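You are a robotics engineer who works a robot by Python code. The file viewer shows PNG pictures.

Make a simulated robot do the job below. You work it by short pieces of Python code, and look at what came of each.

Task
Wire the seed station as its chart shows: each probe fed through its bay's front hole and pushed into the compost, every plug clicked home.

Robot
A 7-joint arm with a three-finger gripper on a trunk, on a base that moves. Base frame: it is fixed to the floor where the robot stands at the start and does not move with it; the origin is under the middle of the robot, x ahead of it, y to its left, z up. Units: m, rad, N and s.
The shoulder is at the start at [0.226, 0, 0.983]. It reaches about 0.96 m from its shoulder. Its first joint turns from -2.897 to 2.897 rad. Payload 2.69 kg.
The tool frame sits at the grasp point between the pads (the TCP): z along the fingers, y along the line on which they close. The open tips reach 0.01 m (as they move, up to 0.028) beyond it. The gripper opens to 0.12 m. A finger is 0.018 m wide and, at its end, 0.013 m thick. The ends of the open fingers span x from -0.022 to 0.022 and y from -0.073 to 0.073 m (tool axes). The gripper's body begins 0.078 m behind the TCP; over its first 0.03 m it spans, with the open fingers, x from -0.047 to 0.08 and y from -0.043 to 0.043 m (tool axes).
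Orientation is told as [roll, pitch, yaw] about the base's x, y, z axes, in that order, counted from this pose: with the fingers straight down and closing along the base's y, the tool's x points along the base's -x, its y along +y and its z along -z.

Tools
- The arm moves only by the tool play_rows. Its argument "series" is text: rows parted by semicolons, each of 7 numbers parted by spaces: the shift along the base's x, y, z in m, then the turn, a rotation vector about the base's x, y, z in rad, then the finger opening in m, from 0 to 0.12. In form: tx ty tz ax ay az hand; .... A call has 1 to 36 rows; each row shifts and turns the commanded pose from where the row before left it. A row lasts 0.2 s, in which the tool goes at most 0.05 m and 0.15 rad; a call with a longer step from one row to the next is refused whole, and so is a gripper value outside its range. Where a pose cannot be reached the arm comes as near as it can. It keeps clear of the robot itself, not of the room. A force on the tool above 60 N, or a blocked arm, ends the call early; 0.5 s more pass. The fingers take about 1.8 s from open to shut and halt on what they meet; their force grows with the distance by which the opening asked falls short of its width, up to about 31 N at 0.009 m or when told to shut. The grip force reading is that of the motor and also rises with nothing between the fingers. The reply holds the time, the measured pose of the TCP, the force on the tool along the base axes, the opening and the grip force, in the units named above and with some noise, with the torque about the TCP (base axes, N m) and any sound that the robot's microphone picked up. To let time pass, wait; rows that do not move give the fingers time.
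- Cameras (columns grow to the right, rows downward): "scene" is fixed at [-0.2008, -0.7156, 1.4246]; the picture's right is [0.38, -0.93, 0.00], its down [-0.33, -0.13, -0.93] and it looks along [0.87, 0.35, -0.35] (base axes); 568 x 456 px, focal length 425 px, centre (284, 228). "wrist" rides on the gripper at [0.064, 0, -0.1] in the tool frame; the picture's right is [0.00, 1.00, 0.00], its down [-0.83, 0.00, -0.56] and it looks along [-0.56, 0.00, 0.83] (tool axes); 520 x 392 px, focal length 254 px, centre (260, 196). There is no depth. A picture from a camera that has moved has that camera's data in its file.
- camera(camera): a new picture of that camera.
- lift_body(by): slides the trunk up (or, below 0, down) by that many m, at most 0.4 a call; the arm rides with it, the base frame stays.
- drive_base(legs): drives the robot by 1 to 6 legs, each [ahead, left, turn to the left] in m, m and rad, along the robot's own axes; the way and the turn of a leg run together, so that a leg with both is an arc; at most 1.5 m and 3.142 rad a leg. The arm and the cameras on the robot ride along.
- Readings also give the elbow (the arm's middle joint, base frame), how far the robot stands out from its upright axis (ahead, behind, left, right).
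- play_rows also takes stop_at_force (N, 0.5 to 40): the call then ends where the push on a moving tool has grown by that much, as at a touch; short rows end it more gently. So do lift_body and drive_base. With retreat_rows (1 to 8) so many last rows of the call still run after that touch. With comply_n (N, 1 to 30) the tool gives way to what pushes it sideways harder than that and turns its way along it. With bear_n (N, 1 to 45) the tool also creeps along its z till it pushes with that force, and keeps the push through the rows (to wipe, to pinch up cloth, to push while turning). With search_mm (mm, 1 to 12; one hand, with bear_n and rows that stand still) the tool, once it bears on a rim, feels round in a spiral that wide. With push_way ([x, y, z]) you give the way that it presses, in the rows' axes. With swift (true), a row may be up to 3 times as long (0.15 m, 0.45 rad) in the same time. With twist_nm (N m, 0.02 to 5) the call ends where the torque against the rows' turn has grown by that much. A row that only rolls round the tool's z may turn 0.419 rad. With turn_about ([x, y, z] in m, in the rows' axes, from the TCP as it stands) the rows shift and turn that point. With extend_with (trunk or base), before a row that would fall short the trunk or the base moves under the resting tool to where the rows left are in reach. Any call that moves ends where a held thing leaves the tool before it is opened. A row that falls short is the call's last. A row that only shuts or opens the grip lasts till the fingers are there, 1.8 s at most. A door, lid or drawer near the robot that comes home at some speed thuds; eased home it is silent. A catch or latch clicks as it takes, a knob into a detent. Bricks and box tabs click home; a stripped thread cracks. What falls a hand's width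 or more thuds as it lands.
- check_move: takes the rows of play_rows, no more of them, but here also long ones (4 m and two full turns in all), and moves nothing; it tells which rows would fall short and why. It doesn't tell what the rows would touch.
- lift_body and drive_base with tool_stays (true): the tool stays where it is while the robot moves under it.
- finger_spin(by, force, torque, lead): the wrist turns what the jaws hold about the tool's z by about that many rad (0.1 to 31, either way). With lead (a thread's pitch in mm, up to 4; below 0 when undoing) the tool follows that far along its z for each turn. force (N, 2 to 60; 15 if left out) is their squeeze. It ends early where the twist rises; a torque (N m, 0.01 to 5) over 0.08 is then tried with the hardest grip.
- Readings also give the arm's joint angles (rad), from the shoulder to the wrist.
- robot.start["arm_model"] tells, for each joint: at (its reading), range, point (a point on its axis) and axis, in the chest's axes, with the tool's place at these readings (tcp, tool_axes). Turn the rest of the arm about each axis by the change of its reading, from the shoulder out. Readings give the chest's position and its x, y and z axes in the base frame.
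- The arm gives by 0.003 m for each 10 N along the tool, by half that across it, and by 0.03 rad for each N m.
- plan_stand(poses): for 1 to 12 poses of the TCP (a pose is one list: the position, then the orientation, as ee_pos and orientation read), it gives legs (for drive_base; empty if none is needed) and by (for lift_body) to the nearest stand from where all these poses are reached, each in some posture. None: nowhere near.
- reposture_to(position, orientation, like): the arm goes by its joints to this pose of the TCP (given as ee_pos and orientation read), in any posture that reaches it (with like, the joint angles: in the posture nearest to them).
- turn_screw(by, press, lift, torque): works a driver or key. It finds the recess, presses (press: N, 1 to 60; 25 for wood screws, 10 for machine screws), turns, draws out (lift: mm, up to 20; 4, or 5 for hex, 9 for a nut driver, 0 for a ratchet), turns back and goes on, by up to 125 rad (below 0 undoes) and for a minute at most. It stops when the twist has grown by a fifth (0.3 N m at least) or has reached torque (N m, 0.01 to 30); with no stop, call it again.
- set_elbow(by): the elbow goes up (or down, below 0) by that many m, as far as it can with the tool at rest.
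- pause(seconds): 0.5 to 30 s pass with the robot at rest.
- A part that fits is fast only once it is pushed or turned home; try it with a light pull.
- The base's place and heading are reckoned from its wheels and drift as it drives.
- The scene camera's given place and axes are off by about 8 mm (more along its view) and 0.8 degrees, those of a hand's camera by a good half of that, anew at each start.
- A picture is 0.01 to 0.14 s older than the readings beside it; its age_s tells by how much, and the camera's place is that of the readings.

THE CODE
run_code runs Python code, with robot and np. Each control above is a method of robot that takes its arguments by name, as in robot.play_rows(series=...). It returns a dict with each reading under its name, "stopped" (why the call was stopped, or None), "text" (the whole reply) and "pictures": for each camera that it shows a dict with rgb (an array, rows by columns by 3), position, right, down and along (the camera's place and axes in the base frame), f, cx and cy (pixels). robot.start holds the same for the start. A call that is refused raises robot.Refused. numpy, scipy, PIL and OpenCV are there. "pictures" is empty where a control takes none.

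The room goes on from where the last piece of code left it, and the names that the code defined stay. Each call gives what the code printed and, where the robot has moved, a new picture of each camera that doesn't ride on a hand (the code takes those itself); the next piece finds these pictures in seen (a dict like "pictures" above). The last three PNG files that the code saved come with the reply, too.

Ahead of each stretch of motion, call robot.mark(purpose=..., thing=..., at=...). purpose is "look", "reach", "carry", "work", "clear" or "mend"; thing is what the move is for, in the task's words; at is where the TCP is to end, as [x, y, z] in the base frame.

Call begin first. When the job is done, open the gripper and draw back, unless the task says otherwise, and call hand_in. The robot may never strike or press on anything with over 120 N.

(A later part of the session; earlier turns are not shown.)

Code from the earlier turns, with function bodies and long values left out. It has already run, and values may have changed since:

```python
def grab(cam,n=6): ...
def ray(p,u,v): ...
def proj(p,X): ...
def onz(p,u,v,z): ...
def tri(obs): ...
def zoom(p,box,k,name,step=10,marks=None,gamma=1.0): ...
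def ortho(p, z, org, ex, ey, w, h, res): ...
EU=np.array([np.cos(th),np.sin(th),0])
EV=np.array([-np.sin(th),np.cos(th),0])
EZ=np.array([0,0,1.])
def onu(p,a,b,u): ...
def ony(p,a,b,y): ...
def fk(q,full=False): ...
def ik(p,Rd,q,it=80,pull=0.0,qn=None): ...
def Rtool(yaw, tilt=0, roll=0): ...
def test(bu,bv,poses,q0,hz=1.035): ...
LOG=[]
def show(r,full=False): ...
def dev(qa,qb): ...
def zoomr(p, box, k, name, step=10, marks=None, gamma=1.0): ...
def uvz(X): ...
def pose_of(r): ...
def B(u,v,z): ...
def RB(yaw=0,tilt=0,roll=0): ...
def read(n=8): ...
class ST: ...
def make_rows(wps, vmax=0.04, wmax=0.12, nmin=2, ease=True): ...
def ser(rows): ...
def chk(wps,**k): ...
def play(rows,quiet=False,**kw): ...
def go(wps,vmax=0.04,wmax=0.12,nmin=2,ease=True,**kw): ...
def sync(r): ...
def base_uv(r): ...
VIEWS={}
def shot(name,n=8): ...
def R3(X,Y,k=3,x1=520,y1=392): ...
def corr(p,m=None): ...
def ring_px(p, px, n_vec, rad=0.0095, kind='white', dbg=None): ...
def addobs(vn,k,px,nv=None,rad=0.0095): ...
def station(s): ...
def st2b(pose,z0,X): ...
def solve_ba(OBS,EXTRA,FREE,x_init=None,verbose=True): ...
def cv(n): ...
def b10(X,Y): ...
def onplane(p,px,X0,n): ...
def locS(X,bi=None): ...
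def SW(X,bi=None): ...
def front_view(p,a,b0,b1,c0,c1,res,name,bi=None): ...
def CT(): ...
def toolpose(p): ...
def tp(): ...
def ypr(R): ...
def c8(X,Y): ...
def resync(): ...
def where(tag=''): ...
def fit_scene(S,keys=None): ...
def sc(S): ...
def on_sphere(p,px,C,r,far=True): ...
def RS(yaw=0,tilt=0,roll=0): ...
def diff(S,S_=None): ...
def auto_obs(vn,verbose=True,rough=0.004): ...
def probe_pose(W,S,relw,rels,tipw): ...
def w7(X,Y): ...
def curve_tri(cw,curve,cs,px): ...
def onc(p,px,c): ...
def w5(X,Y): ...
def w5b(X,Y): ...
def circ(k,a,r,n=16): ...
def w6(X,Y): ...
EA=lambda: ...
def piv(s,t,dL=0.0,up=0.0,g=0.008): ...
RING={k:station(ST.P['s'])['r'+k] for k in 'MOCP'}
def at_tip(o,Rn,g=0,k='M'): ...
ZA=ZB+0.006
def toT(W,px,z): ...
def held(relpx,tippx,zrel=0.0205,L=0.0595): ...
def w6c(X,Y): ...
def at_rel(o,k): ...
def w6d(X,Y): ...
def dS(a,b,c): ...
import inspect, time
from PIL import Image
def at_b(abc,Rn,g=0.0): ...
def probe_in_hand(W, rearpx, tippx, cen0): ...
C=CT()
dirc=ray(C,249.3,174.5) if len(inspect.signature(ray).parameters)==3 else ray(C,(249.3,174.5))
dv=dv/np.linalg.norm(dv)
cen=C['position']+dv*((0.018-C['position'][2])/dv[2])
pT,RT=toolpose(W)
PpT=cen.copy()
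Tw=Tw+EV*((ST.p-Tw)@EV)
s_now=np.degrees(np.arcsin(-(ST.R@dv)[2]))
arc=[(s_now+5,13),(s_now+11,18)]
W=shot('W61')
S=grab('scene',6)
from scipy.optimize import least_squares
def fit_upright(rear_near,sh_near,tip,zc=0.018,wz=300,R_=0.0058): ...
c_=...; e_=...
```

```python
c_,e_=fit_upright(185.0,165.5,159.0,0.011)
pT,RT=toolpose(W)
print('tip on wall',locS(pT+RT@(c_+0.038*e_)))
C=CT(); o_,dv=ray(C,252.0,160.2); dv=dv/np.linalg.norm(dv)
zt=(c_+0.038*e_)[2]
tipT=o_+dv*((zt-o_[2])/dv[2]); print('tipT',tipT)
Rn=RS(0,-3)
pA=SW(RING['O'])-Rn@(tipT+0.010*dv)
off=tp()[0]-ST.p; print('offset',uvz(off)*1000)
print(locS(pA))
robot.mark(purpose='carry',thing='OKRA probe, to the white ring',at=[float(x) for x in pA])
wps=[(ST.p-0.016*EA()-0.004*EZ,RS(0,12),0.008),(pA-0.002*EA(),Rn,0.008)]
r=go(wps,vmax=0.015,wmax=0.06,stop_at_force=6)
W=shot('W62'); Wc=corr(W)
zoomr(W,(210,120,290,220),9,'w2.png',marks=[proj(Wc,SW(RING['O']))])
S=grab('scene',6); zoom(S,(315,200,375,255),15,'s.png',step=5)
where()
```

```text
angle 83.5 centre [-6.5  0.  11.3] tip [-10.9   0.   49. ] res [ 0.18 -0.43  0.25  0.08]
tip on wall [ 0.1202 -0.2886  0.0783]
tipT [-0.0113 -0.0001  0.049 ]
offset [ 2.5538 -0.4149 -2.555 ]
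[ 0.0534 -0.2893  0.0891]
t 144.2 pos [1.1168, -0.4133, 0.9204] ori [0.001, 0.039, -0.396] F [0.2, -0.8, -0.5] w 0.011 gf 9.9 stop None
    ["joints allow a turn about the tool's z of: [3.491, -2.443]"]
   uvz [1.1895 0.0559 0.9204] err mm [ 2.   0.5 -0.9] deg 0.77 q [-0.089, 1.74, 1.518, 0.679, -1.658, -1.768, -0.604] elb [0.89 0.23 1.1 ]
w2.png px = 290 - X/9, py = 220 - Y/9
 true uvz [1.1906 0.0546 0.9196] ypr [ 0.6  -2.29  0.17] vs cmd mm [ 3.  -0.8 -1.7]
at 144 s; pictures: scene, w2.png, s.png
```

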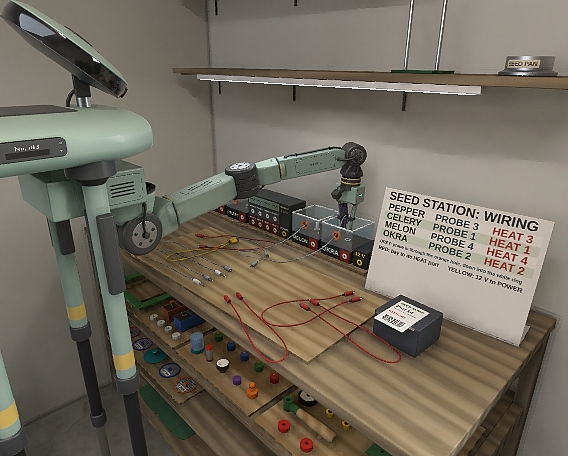

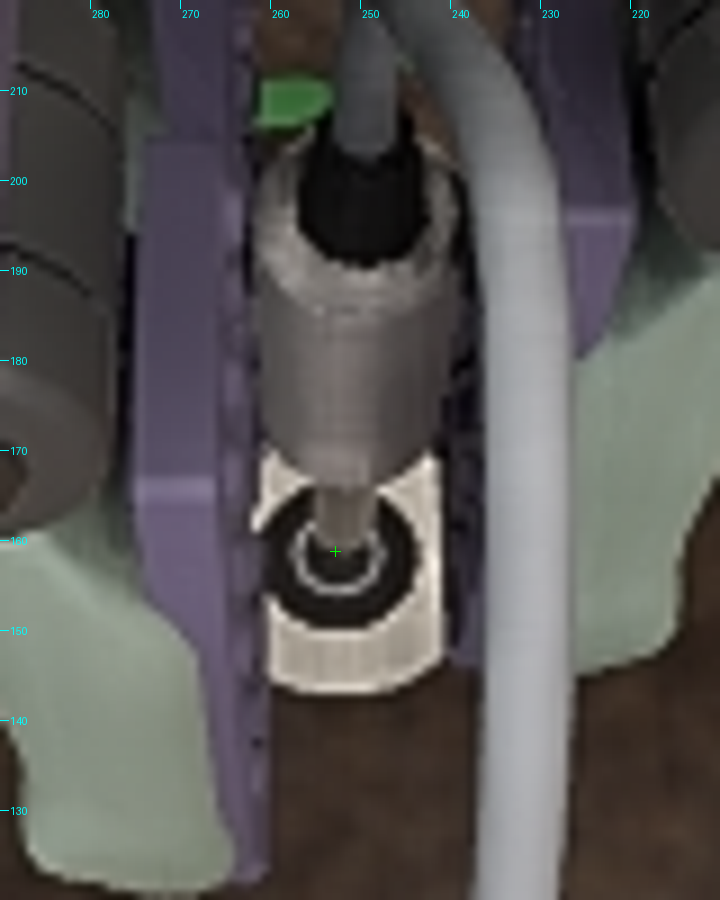

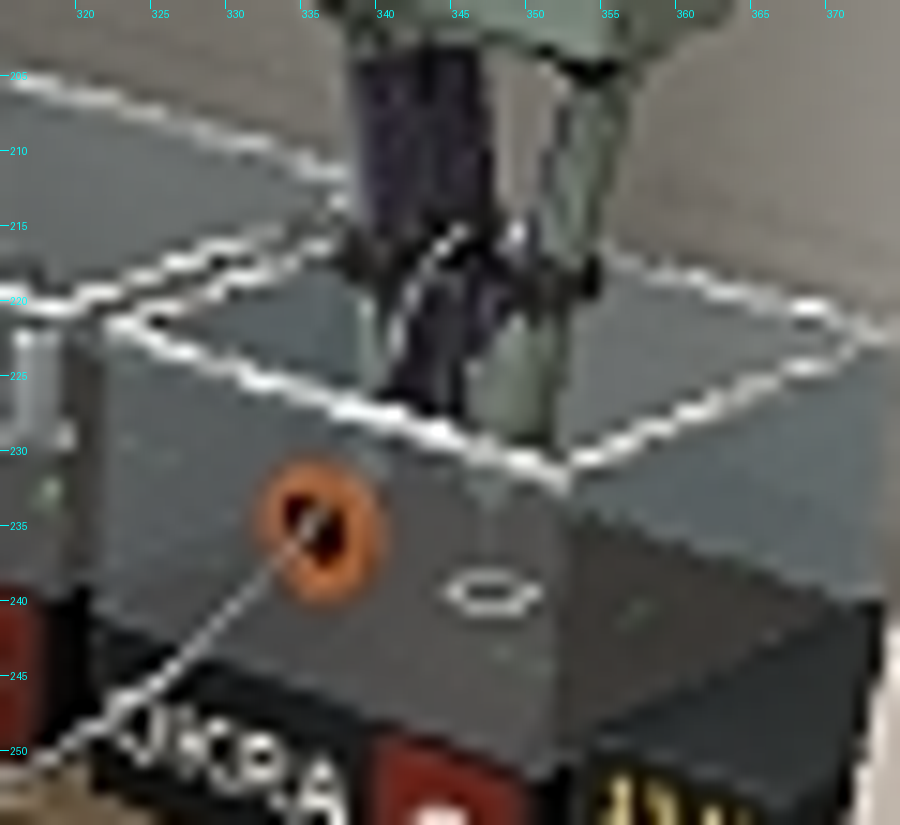

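```python
S=grab('scene',24); Sc=sc(S)
pT,RT=toolpose(W)
pts_=[SW(RING['O']),pT+RT@tipT,pT+RT@(c_+0.013*e_),pT+RT@np.array([-0.013,0.008,0.025]),pT+RT@np.array([0,-0.012,0.025])]
print([np.round(proj(Sc,X),1) for X in pts_])
im=np.array(S['rgb'],float)
crop=im[224:244,338:358]
lo,hi=np.percentile(crop,2),np.percentile(crop,85)
Image.fromarray(np.clip((crop-lo)/(hi-lo)*255,0,255).astype(np.uint8)).resize((900,900),Image.BICUBIC).save('s.png')
print(np.round(im[228:241,343:353].mean(2)).astype(int))
```

```text
[array([347.6, 239.4]), array([347.4, 237.6]), array([347.4, 231. ]), array([346.4, 230.2]), array([348.9, 232.7])]
[[230 255 101  58  96  91  87  66  50 107]
 [187 219 228 162 179 107  51  37  39 111]
 [ 60  66 100 176 184 181 239 221  96  77]
 [ 77  92  79  97  94 118 166 186 202 181]
 [ 76  75  68 105 109 106  75  69 123 159]
 [ 78  77  74  72 106  95  76  84  79  91]
 [ 79  79  78  76  86  77  78  78  80  68]
 [ 78  79  80  77  88  79  79  80  82  65]
 [ 78  78  77  76  86  79  79  81  83  70]
 [ 78  78  72  67  76  70  74  79  83  74]
 [ 77  67 114 139 141 133  98  69  80  68]
 [ 74 107 182  65  57  59 129 178  76  66]
 [ 77  69  97 156 151 154 169  68  70  56]]
at 144 s; pictures: s.png
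```

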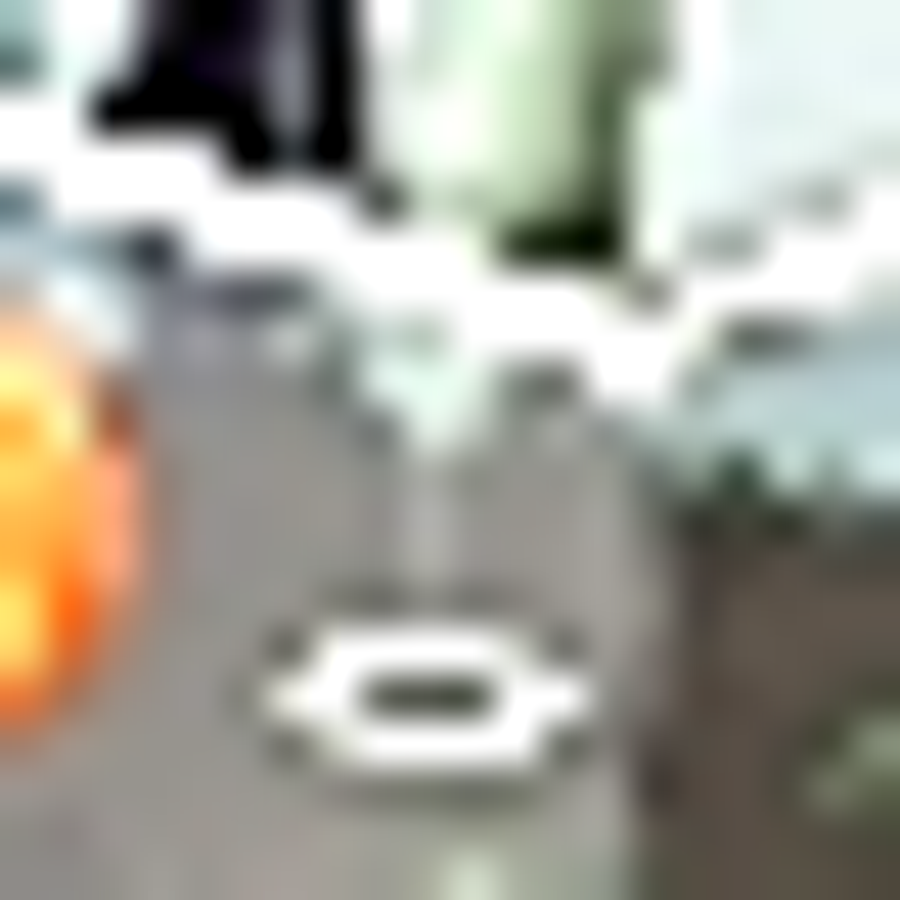

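```python
p1=ST.p+0.0008*EA()+0.0004*EV-0.005*EZ
p2=p1-0.016*EZ
robot.mark(purpose='work',thing='OKRA probe, into the compost',at=[float(x) for x in p2])
r=go([(p1,ST.R,0.008),(p2,ST.R,0.008)],vmax=0.004,stop_at_force=5)
W=shot('W63'); Wc=corr(W)
zoomr(W,(210,120,290,220),9,'w2.png',marks=[proj(Wc,SW(RING['O']))])
S=grab('scene',6); zoom(S,(315,200,375,255),15,'s.png',step=5)
where()
```

```text
t 146.3 pos [1.1192, -0.4155, 0.9041] ori [0.0, 0.037, -0.397] F [0.7, -0.7, 0.0] w 0.011 gf 9.8 stop stopped in row 8: the force on the tool changed by as much as was asked; the commanded pose now lies on the row's line, as far along as the tool got
    ["joints allow a turn about the tool's z of: [3.491, -2.269]", "stopped in row 8: the force on the tool changed by as much as was asked; the commanded pose now lies on the row's line, as far along as the tool got"]
   uvz [1.1926 0.0548 0.9041] err mm [0. 0. 0.] deg 0.0 q [-0.098, 1.714, 1.515, 0.695, -1.641, -1.747, -0.611] elb [0.89 0.23 1.08]
w2.png px = 290 - X/9, py = 220 - Y/9
 true uvz [1.1921 0.055  0.9029] ypr [ 0.59 -2.16  0.09] vs cmd mm [-0.5  0.1 -1.2]
at 146 s; pictures: scene, w2.png, s.png
```

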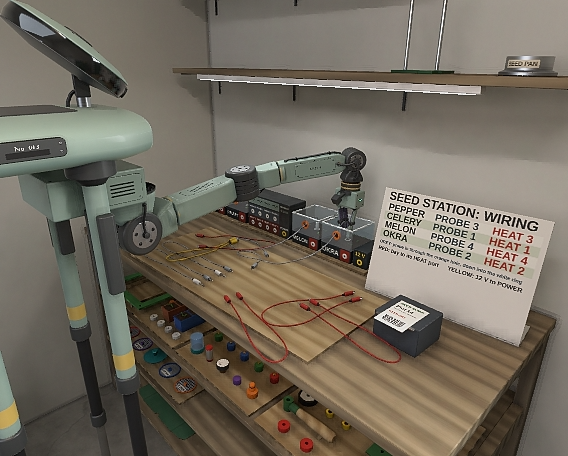

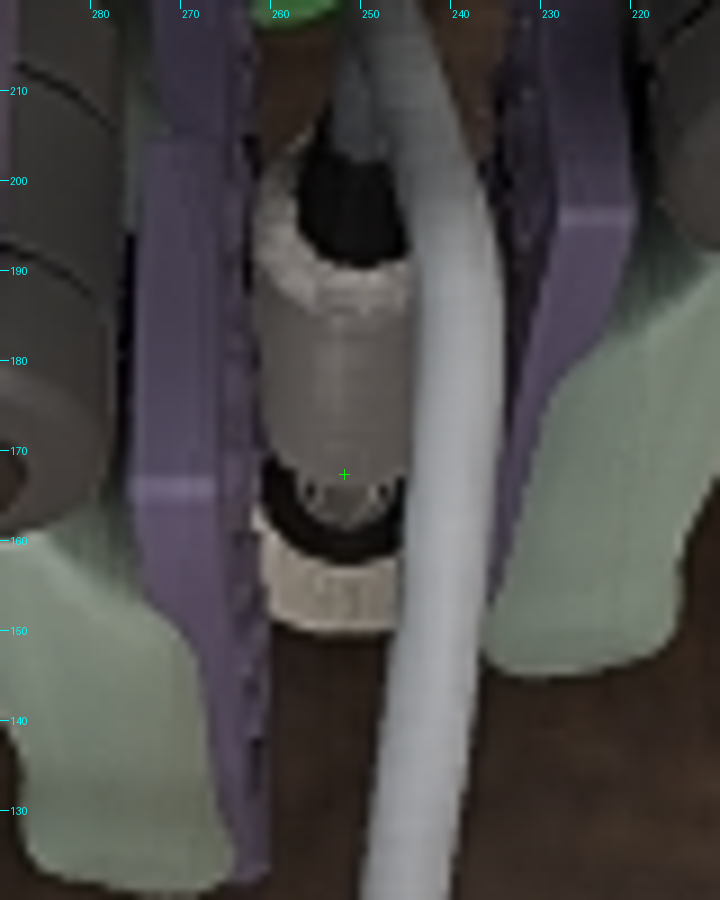

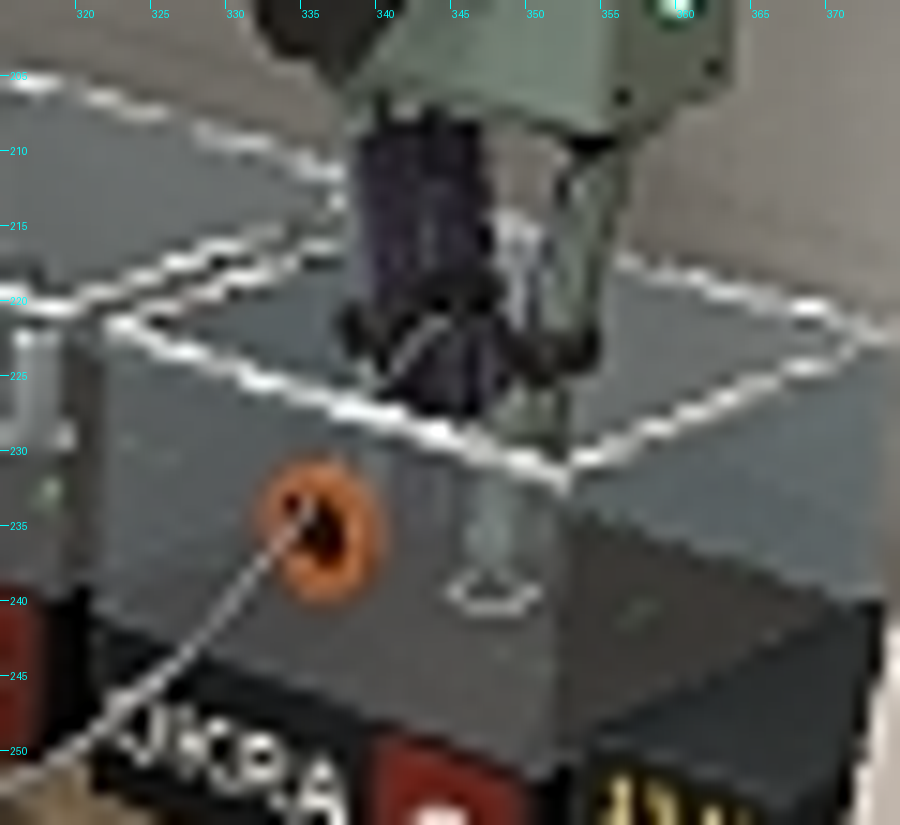

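```python
pg=SW([RING['O'][0]-0.0005,RING['O'][1]+0.0005,0.0785])
r=go([(ST.p,ST.R,0.019)],nmin=2)
r=go([(pg,RS(0,0),0.019)],vmax=0.01)
W=shot('W64'); Wc=corr(W)
zoomr(W,(205,110,295,220),8,'w2.png',marks=[proj(Wc,SW(RING['O']+[0,0,h_])) for h_ in (0,0.015,0.041)])
S=grab('scene',6); zoom(S,(315,200,375,255),15,'s.png',step=5)
where(); print(locS(tp()[0]))
```

```text
t 147.1 pos [1.1189, -0.4142, 0.905] ori [0.0, 0.037, -0.397] F [-0.2, -1.2, -0.5] w 0.0192 gf 0.0 stop None
    ['mean force: [0.19, -0.45, -0.14]', "joints allow a turn about the tool's z of: [3.491, -2.269]"]
   uvz [1.1918 0.0559 0.905 ] err mm [-0.8  1.1  0.9] deg 0.0 q [-0.099, 1.714, 1.513, 0.7, -1.641, -1.749, -0.613] elb [0.89 0.23 1.09]
t 147.9 pos [1.127, -0.4177, 0.9126] ori [0.0, 0.008, -0.398] F [-0.6, 0.0, 0.6] w 0.0192 gf 0.1 stop None
    ["joints allow a turn about the tool's z of: [3.491, -2.443]"]
   uvz [1.2006 0.0559 0.9126] err mm [-1.1  0.3  1.8] deg 0.46 q [-0.086, 1.724, 1.511, 0.667, -1.623, -1.733, -0.59] elb [0.89 0.22 1.09]
w2.png px = 295 - X/8, py = 220 - Y/8
 true uvz [1.2012 0.0558 0.9121] ypr [ 0.45 -0.39 -0.02] vs cmd mm [-0.5  0.2  1.3]
[ 0.0651 -0.2889  0.0798]
at 148 s; pictures: scene, w2.png, s.png
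```

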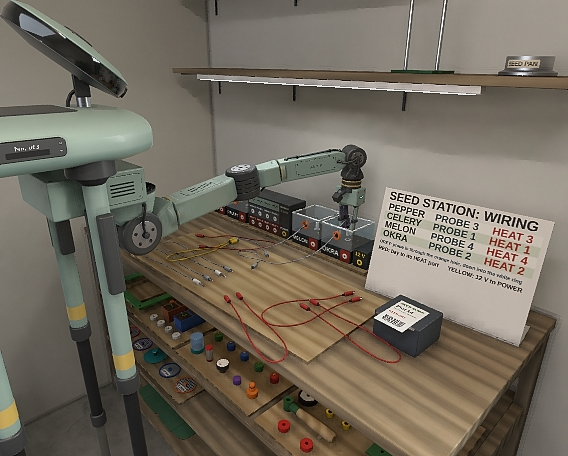

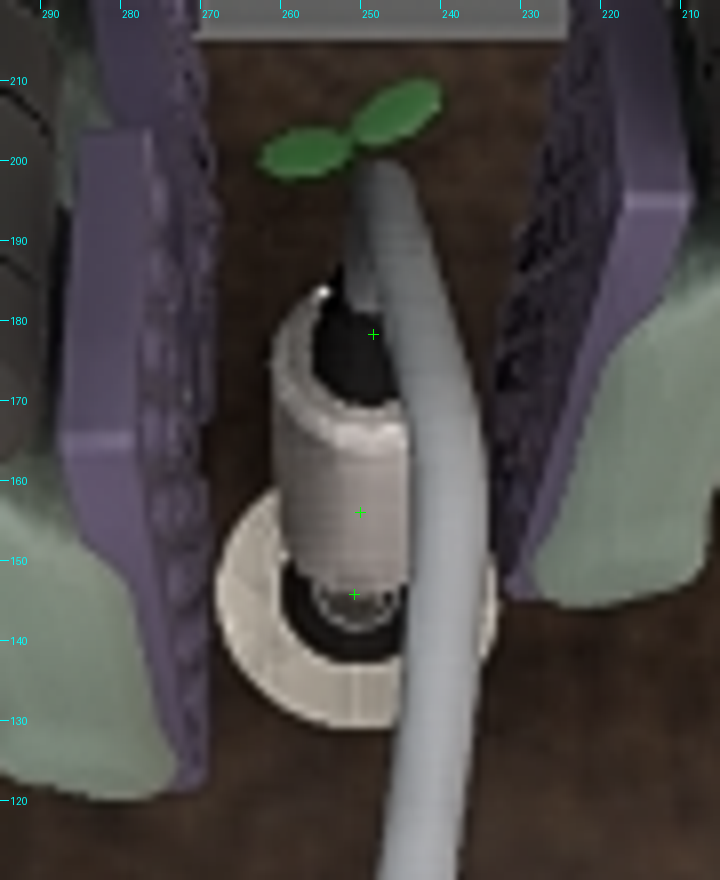

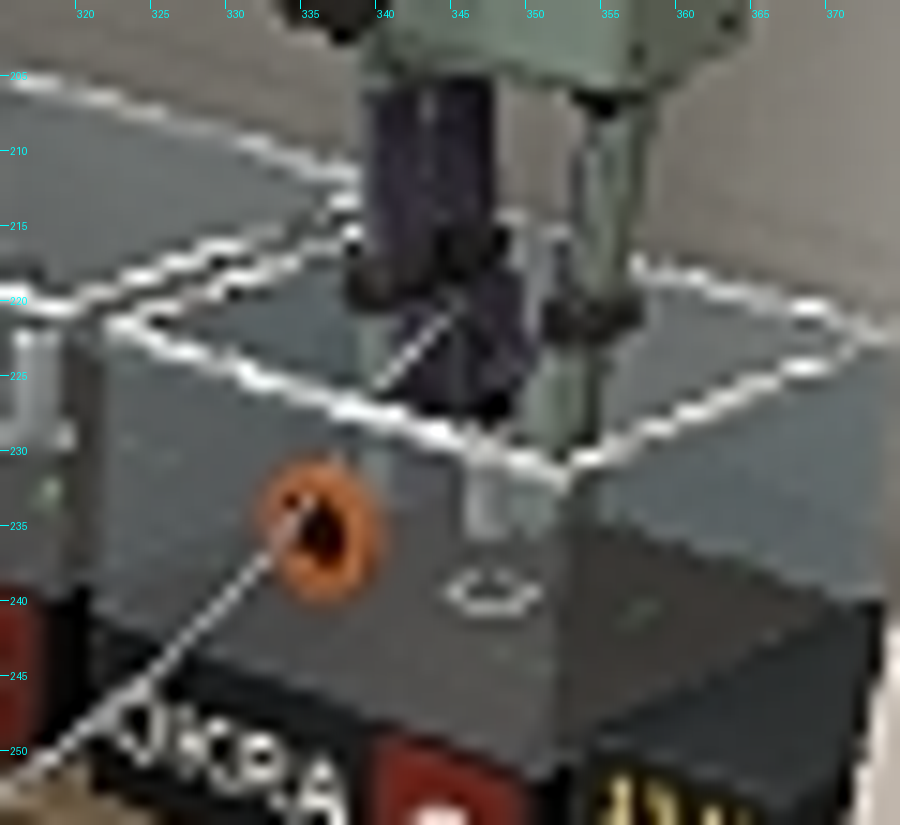

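```python
r=play([[0,0,0,0,0,0,0.0]])
p2=ST.p-0.021*EZ
robot.mark(purpose='work',thing='OKRA probe, pushed home into the compost',at=[float(x) for x in p2])
r=go([(p2,ST.R,0.0)],vmax=0.004,stop_at_force=14)
print(r['text'])
W=shot('W65'); Wc=corr(W)
zoomr(W,(205,110,295,220),8,'w2.png')
S=grab('scene',6); zoom(S,(315,200,375,255),15,'s.png',step=5)
where(); print(locS(tp()[0]))
```

```text
t 148.9 pos [1.1265, -0.4199, 0.9111] ori [-0.004, 0.005, -0.399] F [-0.8, -2.6, -0.1] w 0.0092 gf 30.8 stop None
    ['mean force: [-0.02, -1.24, 0.22]', "joints allow a turn about the tool's z of: [3.491, -2.443]"]
   uvz [1.201  0.0536 0.9111] err mm [-0.7 -1.9  0.3] deg 0.37 q [-0.087, 1.723, 1.51, 0.672, -1.625, -1.728, -0.593] elb [0.89 0.22 1.09]
t 150.7 pos [1.1267, -0.4186, 0.8943] ori [-0.007, 0.003, -0.398] F [-0.2, -3.5, 9.5] w 0.0092 gf 31.4 stop None
    ["joints allow a turn about the tool's z of: [3.491, -2.269]", 'heard: snap']
   uvz [1.2007 0.0549 0.8943] err mm [-1.  -0.6  4.5] deg 0.44 q [-0.098, 1.695, 1.506, 0.695, -1.609, -1.707, -0.604] elb [0.89 0.23 1.08]
time_s: 150.7
ee_pos: [1.1267, -0.4186, 0.8943]
orientation: [-0.007, 0.003, -0.398]
contact_force: [-0.2, -3.5, 9.5]
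moment: [-0.15, 0.07, 0.01]
grip_width: 0.0092
grip_force: 31.4
joint angles: [-0.098, 1.695, 1.506, 0.695, -1.609, -1.707, -0.604]
elbow: [0.9083, -0.1353, 1.0784]
joints allow a turn about the tool's z of: [3.491, -2.269]
trunk travel left (down, up): [-0.609, 0.004]
robot x, y, heading: [0.3665, 0.0892, -0.399]
stands out: [0.948, 0.306, 0.306, 0.306]
chest position: [0.4832, 0.041, 1.0324]
chest axes: [[0.922, -0.3872, 0.0006], [0.3872, 0.922, 0.0001], [-0.0006, 0.0002, 1.0]]
heard: snap
w2.png px = 295 - X/8, py = 220 - Y/8
 true uvz [1.2005 0.0537 0.8944] ypr [ 0.42 -0.24 -0.45] vs cmd mm [-1.2 -1.9  4.7]
[ 0.0644 -0.291   0.0622]
at 151 s; pictures: scene, w2.png, s.png
```

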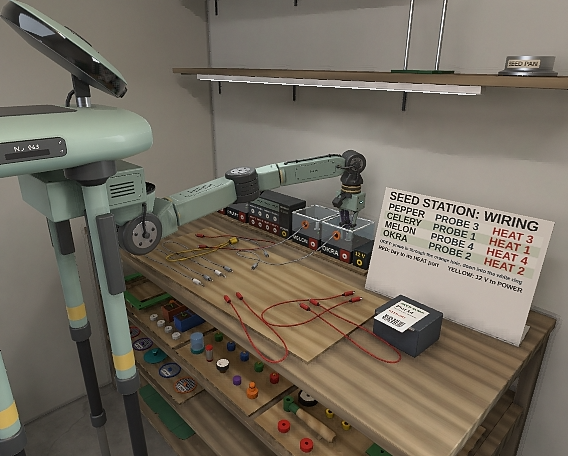

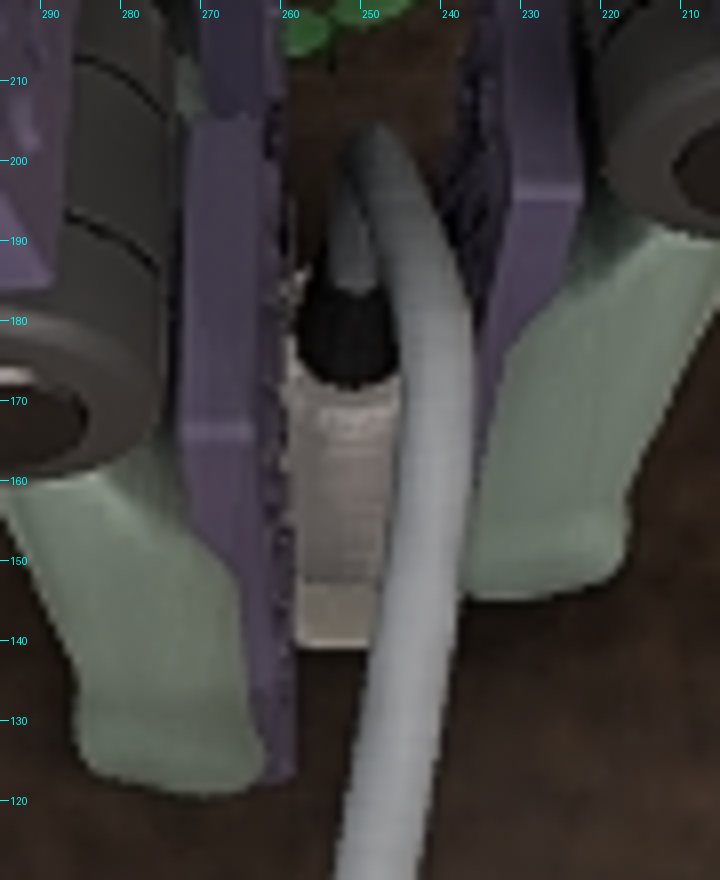

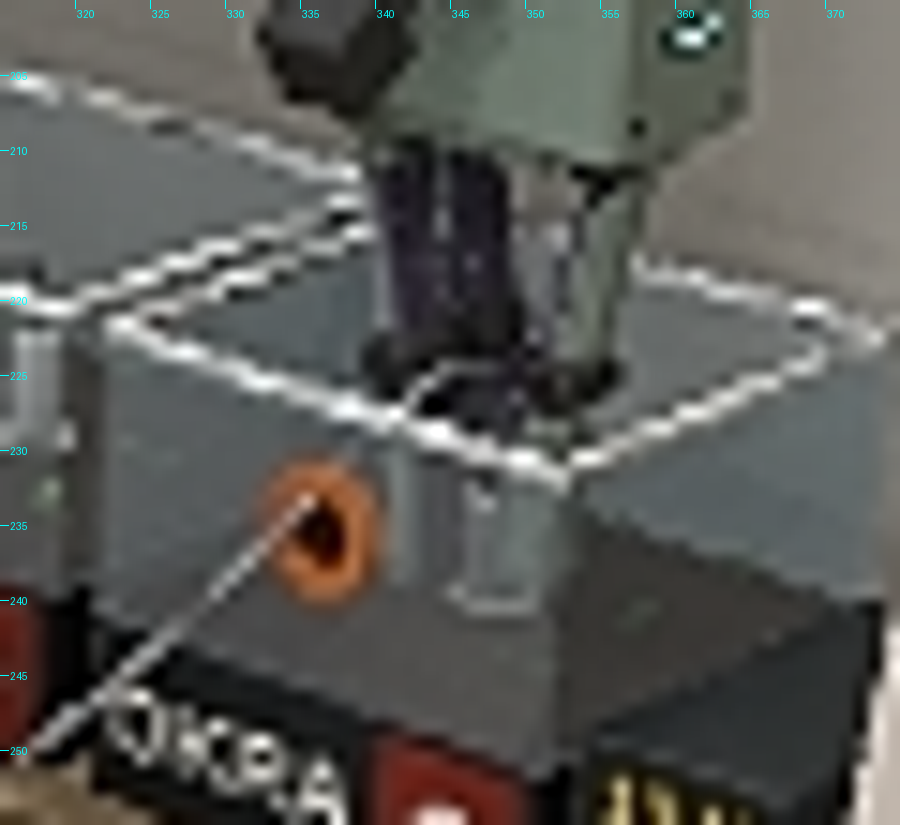

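```python
r=go([(ST.p+0.0062*EZ,ST.R,0.0)],vmax=0.003)
r=play([[0,0,0,0,0,0,0.0]]*2)
where(); print(locS(tp()[0]))
```

```text
t 151.5 pos [1.1267, -0.4186, 0.8943] ori [-0.007, 0.003, -0.398] F [0.6, -5.7, -0.3] w 0.0092 gf 30.6 stop None
    ["joints allow a turn about the tool's z of: [3.491, -2.269]"]
   uvz [1.2007 0.0549 0.8943] err mm [-1.  -0.6 -1.7] deg 0.44 q [-0.103, 1.696, 1.503, 0.703, -1.609, -1.709, -0.607] elb [0.89 0.23 1.08]
t 152.0 pos [1.1267, -0.4186, 0.8943] ori [-0.008, 0.003, -0.398] F [1.0, -5.6, 0.5] w 0.0092 gf 30.9 stop None
    ['mean force: [1.17, -5.62, -0.03]', "joints allow a turn about the tool's z of: [3.491, -2.269]"]
   uvz [1.2007 0.0549 0.8943] err mm [-1.  -0.6 -1.7] deg 0.49 q [-0.103, 1.695, 1.503, 0.703, -1.609, -1.709, -0.607] elb [0.89 0.23 1.08]
 true uvz [1.2005 0.0538 0.8945] ypr [ 0.41 -0.26 -0.55] vs cmd mm [-1.1 -1.8 -1.5]
[ 0.0644 -0.2909  0.0622]
at 152 s; pictures: scene
```

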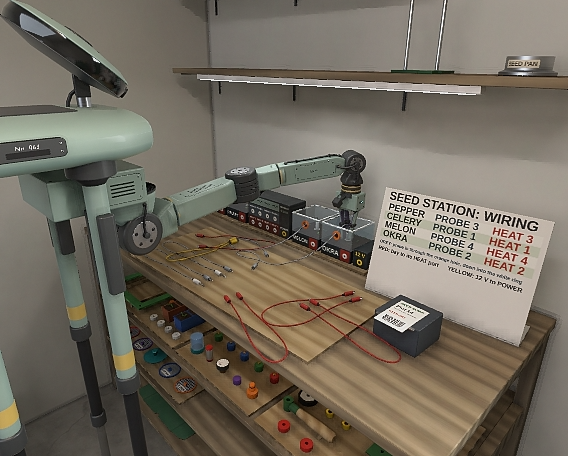

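```python
r=go([(ST.p+0.0015*EZ-0.0013*EV,ST.R,0.0)],vmax=0.003)
r=play([[0,0,0,0,0,0,0.0]]*2)
print(locS(tp()[0]))
S=grab('scene',8); zoom(S,(150,170,400,330),5,'s.png',step=10)
```

```text
t 152.7 pos [1.1268, -0.4188, 0.8944] ori [-0.003, 0.006, -0.396] F [0.2, -1.9, 0.8] w 0.0092 gf 30.8 stop None
    ["joints allow a turn about the tool's z of: [3.491, -2.269]"]
   uvz [1.2009 0.0548 0.8944] err mm [-0.8  0.5 -3.1] deg 0.4 q [-0.096, 1.696, 1.504, 0.693, -1.607, -1.712, -0.604] elb [0.89 0.23 1.08]
t 153.2 pos [1.1267, -0.4189, 0.8945] ori [-0.004, 0.007, -0.398] F [1.0, -1.4, -0.1] w 0.0092 gf 30.5 stop None
    ['mean force: [0.84, -2.36, 0.09]', "joints allow a turn about the tool's z of: [3.491, -2.269]"]
   uvz [1.2008 0.0546 0.8945] err mm [-0.9  0.4 -3. ] deg 0.46 q [-0.096, 1.696, 1.504, 0.693, -1.606, -1.714, -0.604] elb [0.89 0.23 1.08]
[ 0.0649 -0.2918  0.0635]
at 153 s; pictures: scene, s.png
```

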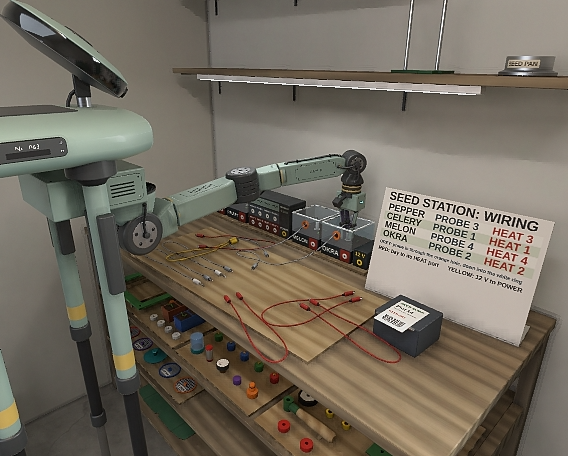

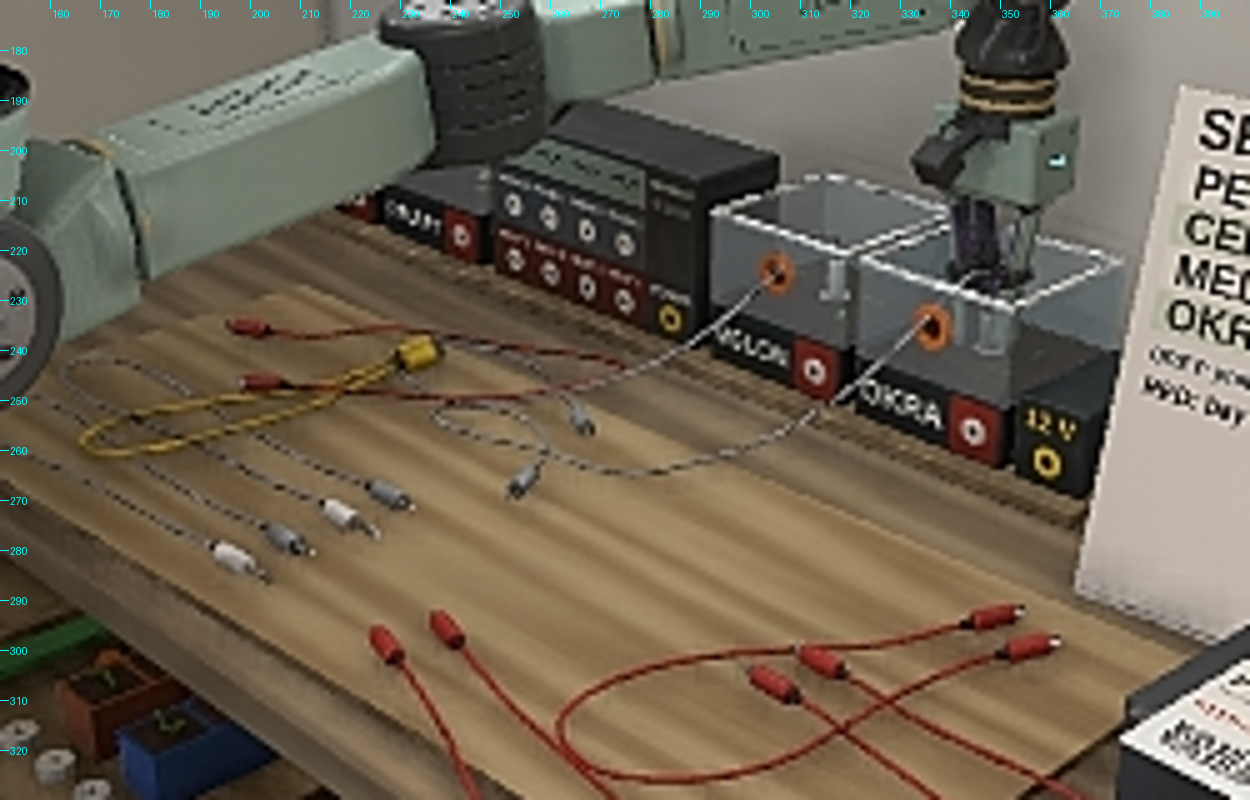

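```python
r=go([(ST.p+0.0016*EZ,ST.R,0.0)],vmax=0.003)
r=play([[0,0,0,0,0,0,0.0]]*2)
print(locS(tp()[0]))
Sc=sc(S)
for nm,px in dict(w1rel=(192.5,279.3),w1tip=(204,285.5),g1=(207,277.5),w2rel=(214,270),w2tip=(225.5,277),g2=(227.5,269),g3=(254.5,266.5),g4=(266,254)).items():
    print(nm,uvz(onz(Sc,px[0],px[1],ZA)))
```

```text
t 153.9 pos [1.1278, -0.4186, 0.8959] ori [-0.004, 0.007, -0.398] F [1.2, -3.3, 0.2] w 0.0092 gf 31.0 stop None
    ["joints allow a turn about the tool's z of: [3.491, -2.269]"]
   uvz [1.2017 0.0553 0.8959] err mm [ 0.   1.1 -3.2] deg 0.46 q [-0.094, 1.698, 1.503, 0.689, -1.606, -1.716, -0.602] elb [0.89 0.23 1.08]
t 154.3 pos [1.1278, -0.4186, 0.8961] ori [-0.004, 0.007, -0.398] F [1.2, -2.6, 0.4] w 0.0092 gf 30.8 stop None
    ['mean force: [0.92, -1.97, 0.08]', "joints allow a turn about the tool's z of: [3.491, -2.269]"]
   uvz [1.2017 0.0553 0.8961] err mm [ 0.   1.1 -3. ] deg 0.46 q [-0.094, 1.698, 1.503, 0.689, -1.606, -1.716, -0.602] elb [0.89 0.23 1.08]
[ 0.0659 -0.2916  0.0635]
w1rel [0.7061 0.2527 0.8165]
w1tip [0.7088 0.1973 0.8165]
g1 [0.744  0.2322 0.8165]
w2rel [0.789  0.2583 0.8165]
w2tip [0.7863 0.1961 0.8165]
g2 [0.8237 0.2346 0.8165]
g3 [0.8967 0.1892 0.8165]
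g4 [0.9877 0.234  0.8165]
at 154 s; pictures: scene
```

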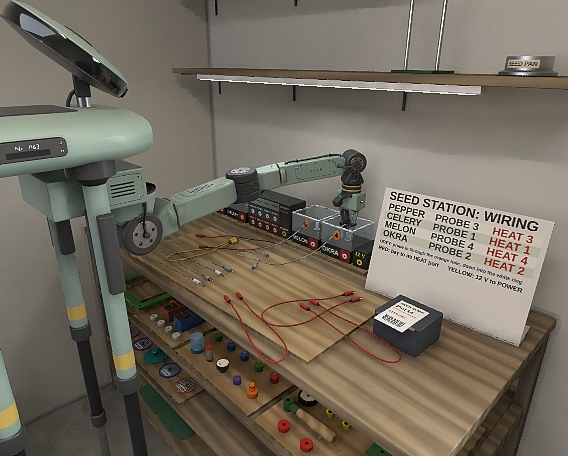

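```python
W=shot('W66')
zoomr(W,(235,130,270,190),14,'w1.png',step=5); zoomr(VIEWS['W65'],(235,130,270,190),14,'w0.png',step=5)
r=go([(ST.p+0.002*EZ,ST.R,0.0)],vmax=0.001,stop_at_force=2.5)
r=play([[0,0,0,0,0,0,0.0]]*2)
print(locS(tp()[0]))
W=shot('W67'); zoomr(W,(235,130,270,190),14,'w2.png',step=5)
Image.fromarray(np.hstack([np.array(Image.open(n).convert('RGB')) for n in ('w0.png','w1.png','w2.png')])).save('w.png')
import os
for n in ('w0.png','w1.png','w2.png'): os.remove(n)
```

```text
w1.png px = 270 - X/14, py = 190 - Y/14
w0.png px = 270 - X/14, py = 190 - Y/14
t 155.2 pos [1.1272, -0.4195, 0.8996] ori [-0.004, 0.007, -0.398] F [0.1, -2.6, 1.6] w 0.0092 gf 31.2 stop None
    ["joints allow a turn about the tool's z of: [3.491, -2.269]"]
   uvz [1.2015 0.0543 0.8996] err mm [-0.2  0.  -1.5] deg 0.46 q [-0.093, 1.702, 1.501, 0.688, -1.606, -1.719, -0.6] elb [0.89 0.23 1.08]
t 155.7 pos [1.1272, -0.4195, 0.8997] ori [-0.004, 0.007, -0.398] F [0.6, -2.5, -0.1] w 0.0092 gf 30.9 stop None
    ['mean force: [0.7, -2.61, 0.19]', "joints allow a turn about the tool's z of: [3.491, -2.269]"]
   uvz [1.2015 0.0543 0.8997] err mm [-0.2  0.  -1.4] deg 0.46 q [-0.093, 1.702, 1.501, 0.688, -1.606, -1.719, -0.6] elb [0.89 0.23 1.08]
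[ 0.0648 -0.2911  0.0658]
w2.png px = 270 - X/14, py = 190 - Y/14
at 156 s; pictures: scene, w.png
```

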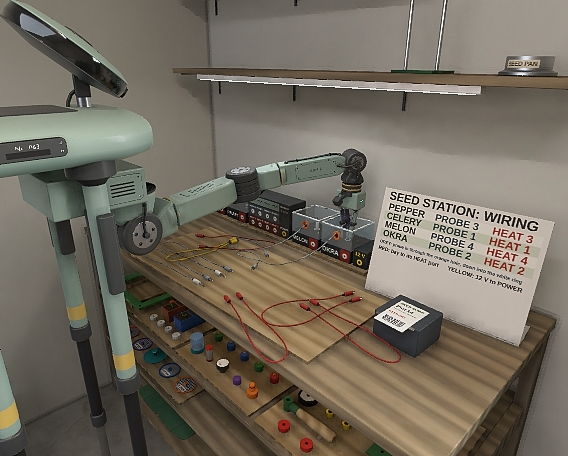

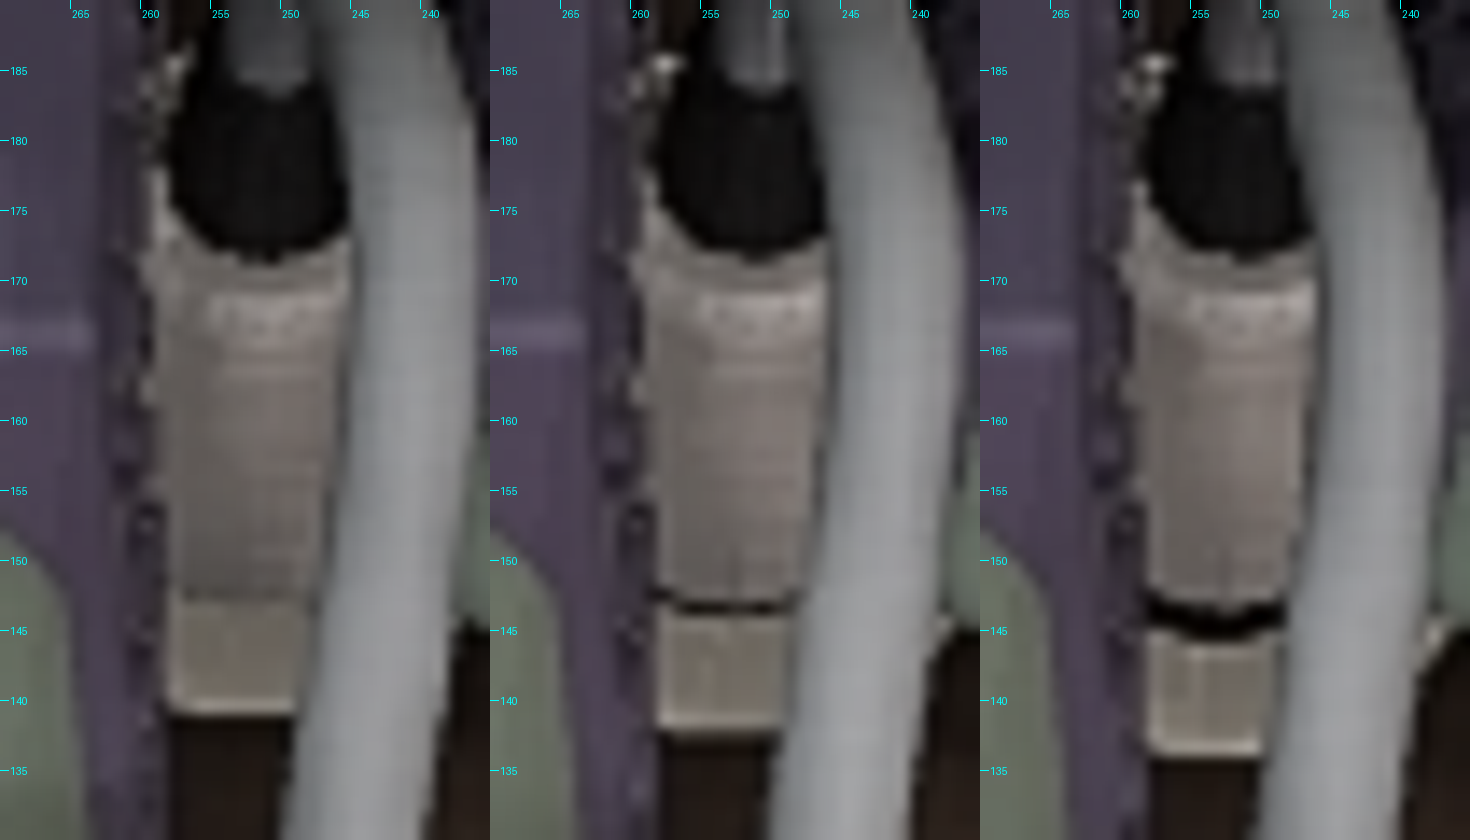

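```python
for i,q_ in enumerate(LOG):
    if 'snap' in q_.get('text',''):
        print('---',i)
        for j in range(i-2,min(i+7,len(LOG))):
            x=LOG[j]
            print(j,x['time_s'],np.round(uvz(np.array(x['ee_pos'])),4),x['contact_force'],x.get('mean force'),x['moment'],x['grip_width'],[l for l in x['text'].split('\n') if 'heard' in l or 'stopp' in l])
```

```text
--- 47
45 92.4 [1.2007 0.1915 0.9111] [-1.5, -0.4, -0.2] None [0.01, -0.06, 0.0] 0.0276 []
46 93.8 [1.2007 0.1927 0.9108] [-1.6, -1.8, 0.7] [-1.31, -1.9, -0.5] [-0.11, 0.14, 0.02] 0.0098 []
47 95.5 [1.1998 0.1936 0.8964] [-0.8, -4.0, 5.3] None [-0.19, 0.06, 0.05] 0.0098 ['heard: snap']
48 96.5 [1.1999 0.1935 0.8964] [1.3, -3.9, 0.1] [0.98, -3.65, 0.26] [-0.16, -0.02, -0.03] 0.0098 []
49 97.4 [1.2001 0.1936 0.8964] [-0.9, -3.9, 0.2] [-1.34, -4.19, -0.1] [-0.18, 0.06, 0.0] 0.0098 []
50 99.0 [1.2    0.1938 0.8963] [-0.4, -0.1, 0.1] [0.11, -0.41, -0.01] [-0.02, 0.04, -0.01] 0.0264 []
51 100.6 [1.179  0.1942 0.9844] [-0.4, 0.3, 0.3] None [-0.02, -0.02, 0.02] 0.0264 []
52 104.0 [0.8669 0.2738 0.8559] [-0.1, -0.2, 0.9] None [0.01, 0.01, 0.01] 0.0159 []
53 104.8 [0.8675 0.2734 0.8411] [0.7, 0.2, -0.2] None [-0.07, -0.01, 0.0] 0.0159 []
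--- 81
79 147.9 [1.2006 0.0559 0.9126] [-0.6, 0.0, 0.6] None [0.01, -0.01, 0.01] 0.0192 []
80 148.9 [1.201  0.0536 0.9111] [-0.8, -2.6, -0.1] [-0.02, -1.24, 0.22] [-0.15, 0.0, -0.02] 0.0092 []
81 150.7 [1.2007 0.0549 0.8943] [-0.2, -3.5, 9.5] None [-0.15, 0.07, 0.01] 0.0092 ['heard: snap']
82 151.5 [1.2007 0.0549 0.8943] [0.6, -5.7, -0.3] None [-0.23, 0.03, 0.0] 0.0092 []
83 152.0 [1.2007 0.0549 0.8943] [1.0, -5.6, 0.5] [1.17, -5.62, -0.03] [-0.2, 0.0, -0.02] 0.0092 []
84 152.7 [1.2009 0.0548 0.8944] [0.2, -1.9, 0.8] None [-0.11, 0.02, 0.01] 0.0092 []
85 153.2 [1.2008 0.0546 0.8945] [1.0, -1.4, -0.1] [0.84, -2.36, 0.09] [-0.09, 0.0, -0.03] 0.0092 []
86 153.9 [1.2017 0.0553 0.8959] [1.2, -3.3, 0.2] None [-0.11, 0.0, 0.0] 0.0092 []
87 154.3 [1.2017 0.0553 0.8961] [1.2, -2.6, 0.4] [0.92, -1.97, 0.08] [-0.14, 0.06, -0.01] 0.0092 []
at 156 s; pictures: none, as the robot has not moved
```

```python
def Fuv(r):
    f=np.array(r.get('mean force') or r['contact_force']); return np.round([f@EU,f@EV,f[2]],2)
def rep(r,tag=''):
    print(tag,'t',r['time_s'],'uvz',np.round(uvz(np.array(r['ee_pos'])),4),'Fuvz',Fuv(r),'M',r['moment'],'w',r['grip_width'],'cmd-err',np.round(uvz(np.array(r['ee_pos'])-ST.p)*1000,1),[l[:45] for l in r['text'].split('\n') if 'heard' in l or 'stopp' in l])
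def hold(n=2): return play([[0,0,0,0,0,0,ST.g]]*n,quiet=True)
robot.mark(purpose='mend',thing='OKRA probe, lifted and pressed home again',at=[float(x) for x in ST.p-0.007*EZ])
r=go([(ST.p+0.010*EZ-0.0008*EV+0.0004*EU,ST.R,0.0)],vmax=0.004,quiet=True); rep(r,'up')
r=hold(); rep(r,'hold')
r=go([(ST.p-0.018*EZ,ST.R,0.0)],vmax=0.002,stop_at_force=2.5,quiet=True); rep(r,'down')
r=hold(); rep(r,'hold')
```

```text
up t 156.7 uvz [1.2003 0.0533 0.9108] Fuvz [ 0.13 -0.81 -0.6 ] M [-0.06, 0.03, 0.02] w 0.0092 cmd-err [-1.8 -0.1 -0.3] ['heard: pop']
hold t 157.2 uvz [1.2003 0.0532 0.9108] Fuvz [-0.12 -0.58  0.35] M [-0.05, 0.02, -0.03] w 0.0092 cmd-err [-1.8 -0.2 -0.3] []
down t 159.1 uvz [1.2025 0.0545 0.9047] Fuvz [0.24 1.73 0.4 ] M [0.01, -0.01, 0.03] w 0.0092 cmd-err [0. 0. 0.] ['stopped in row 7: the force on the tool chang']
hold t 159.5 uvz [1.2025 0.0545 0.9047] Fuvz [ 0.46 -0.13  0.28] M [-0.02, -0.04, -0.01] w 0.0092 cmd-err [0. 0. 0.] []
at 160 s; pictures: scene
```

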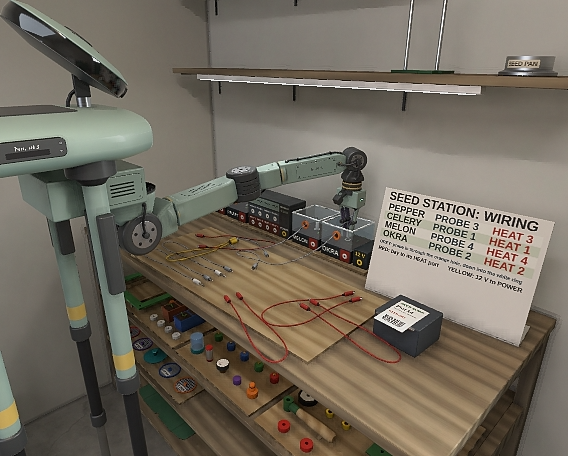

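```python
r=go([(ST.p-0.0125*EZ-0.0008*EU-0.0006*EV,ST.R,0.0)],vmax=0.003,stop_at_force=16,quiet=True); rep(r,'down')
W=shot('W68'); zoomr(W,(235,130,270,190),14,'w2.png',step=5)
```

```text
down t 161.2 uvz [1.201  0.0544 0.8972] Fuvz [2.88 0.9  6.4 ] M [0.01, -0.04, 0.0] w 0.0092 cmd-err [-0.7  0.5  5. ] []
w2.png px = 270 - X/14, py = 190 - Y/14
at 161 s; pictures: scene, w2.png
```

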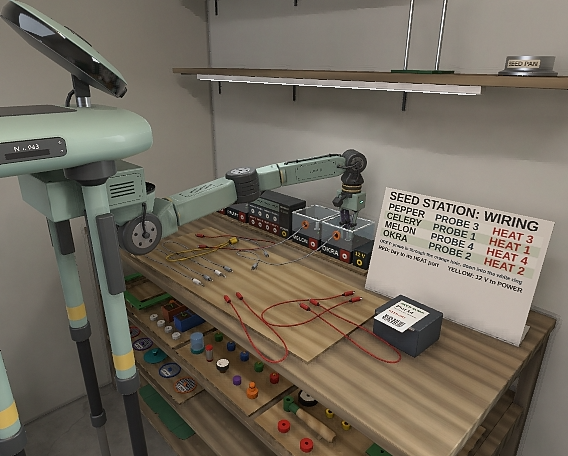

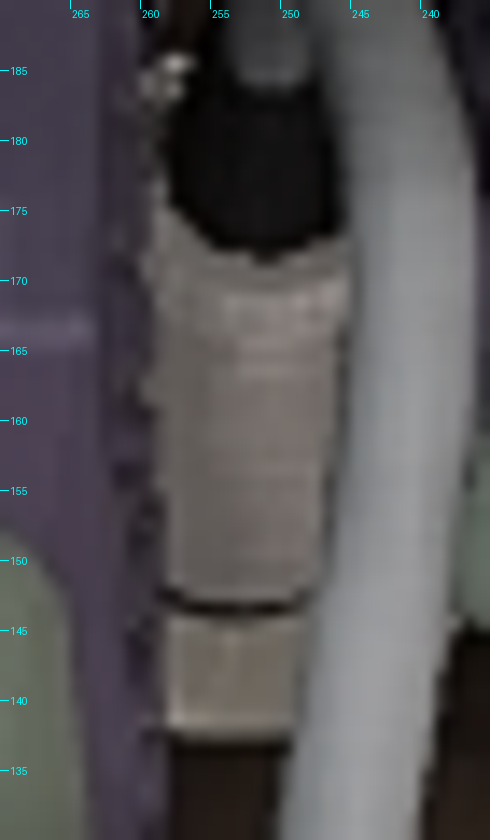

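```python
r=go([(ST.p-0.0025*EZ+0.0006*EU+0.0002*EV,ST.R,0.0)],vmax=0.002,stop_at_force=14,quiet=True); rep(r,'down')
r=hold(); rep(r,'hold')
W=shot('W69'); zoomr(W,(235,130,270,190),14,'w2.png',step=5)
```

```text
down t 161.9 uvz [1.2021 0.0532 0.8942] Fuvz [0.84 1.34 5.9 ] M [0.06, -0.02, 0.01] w 0.0092 cmd-err [-0.2 -0.9  4.5] ['heard: snap']
hold t 162.3 uvz [1.2021 0.0532 0.8942] Fuvz [1.53 1.2  6.57] M [0.02, -0.06, 0.03] w 0.0092 cmd-err [-0.2 -0.9  4.5] []
w2.png px = 270 - X/14, py = 190 - Y/14
at 162 s; pictures: scene, w2.png
```

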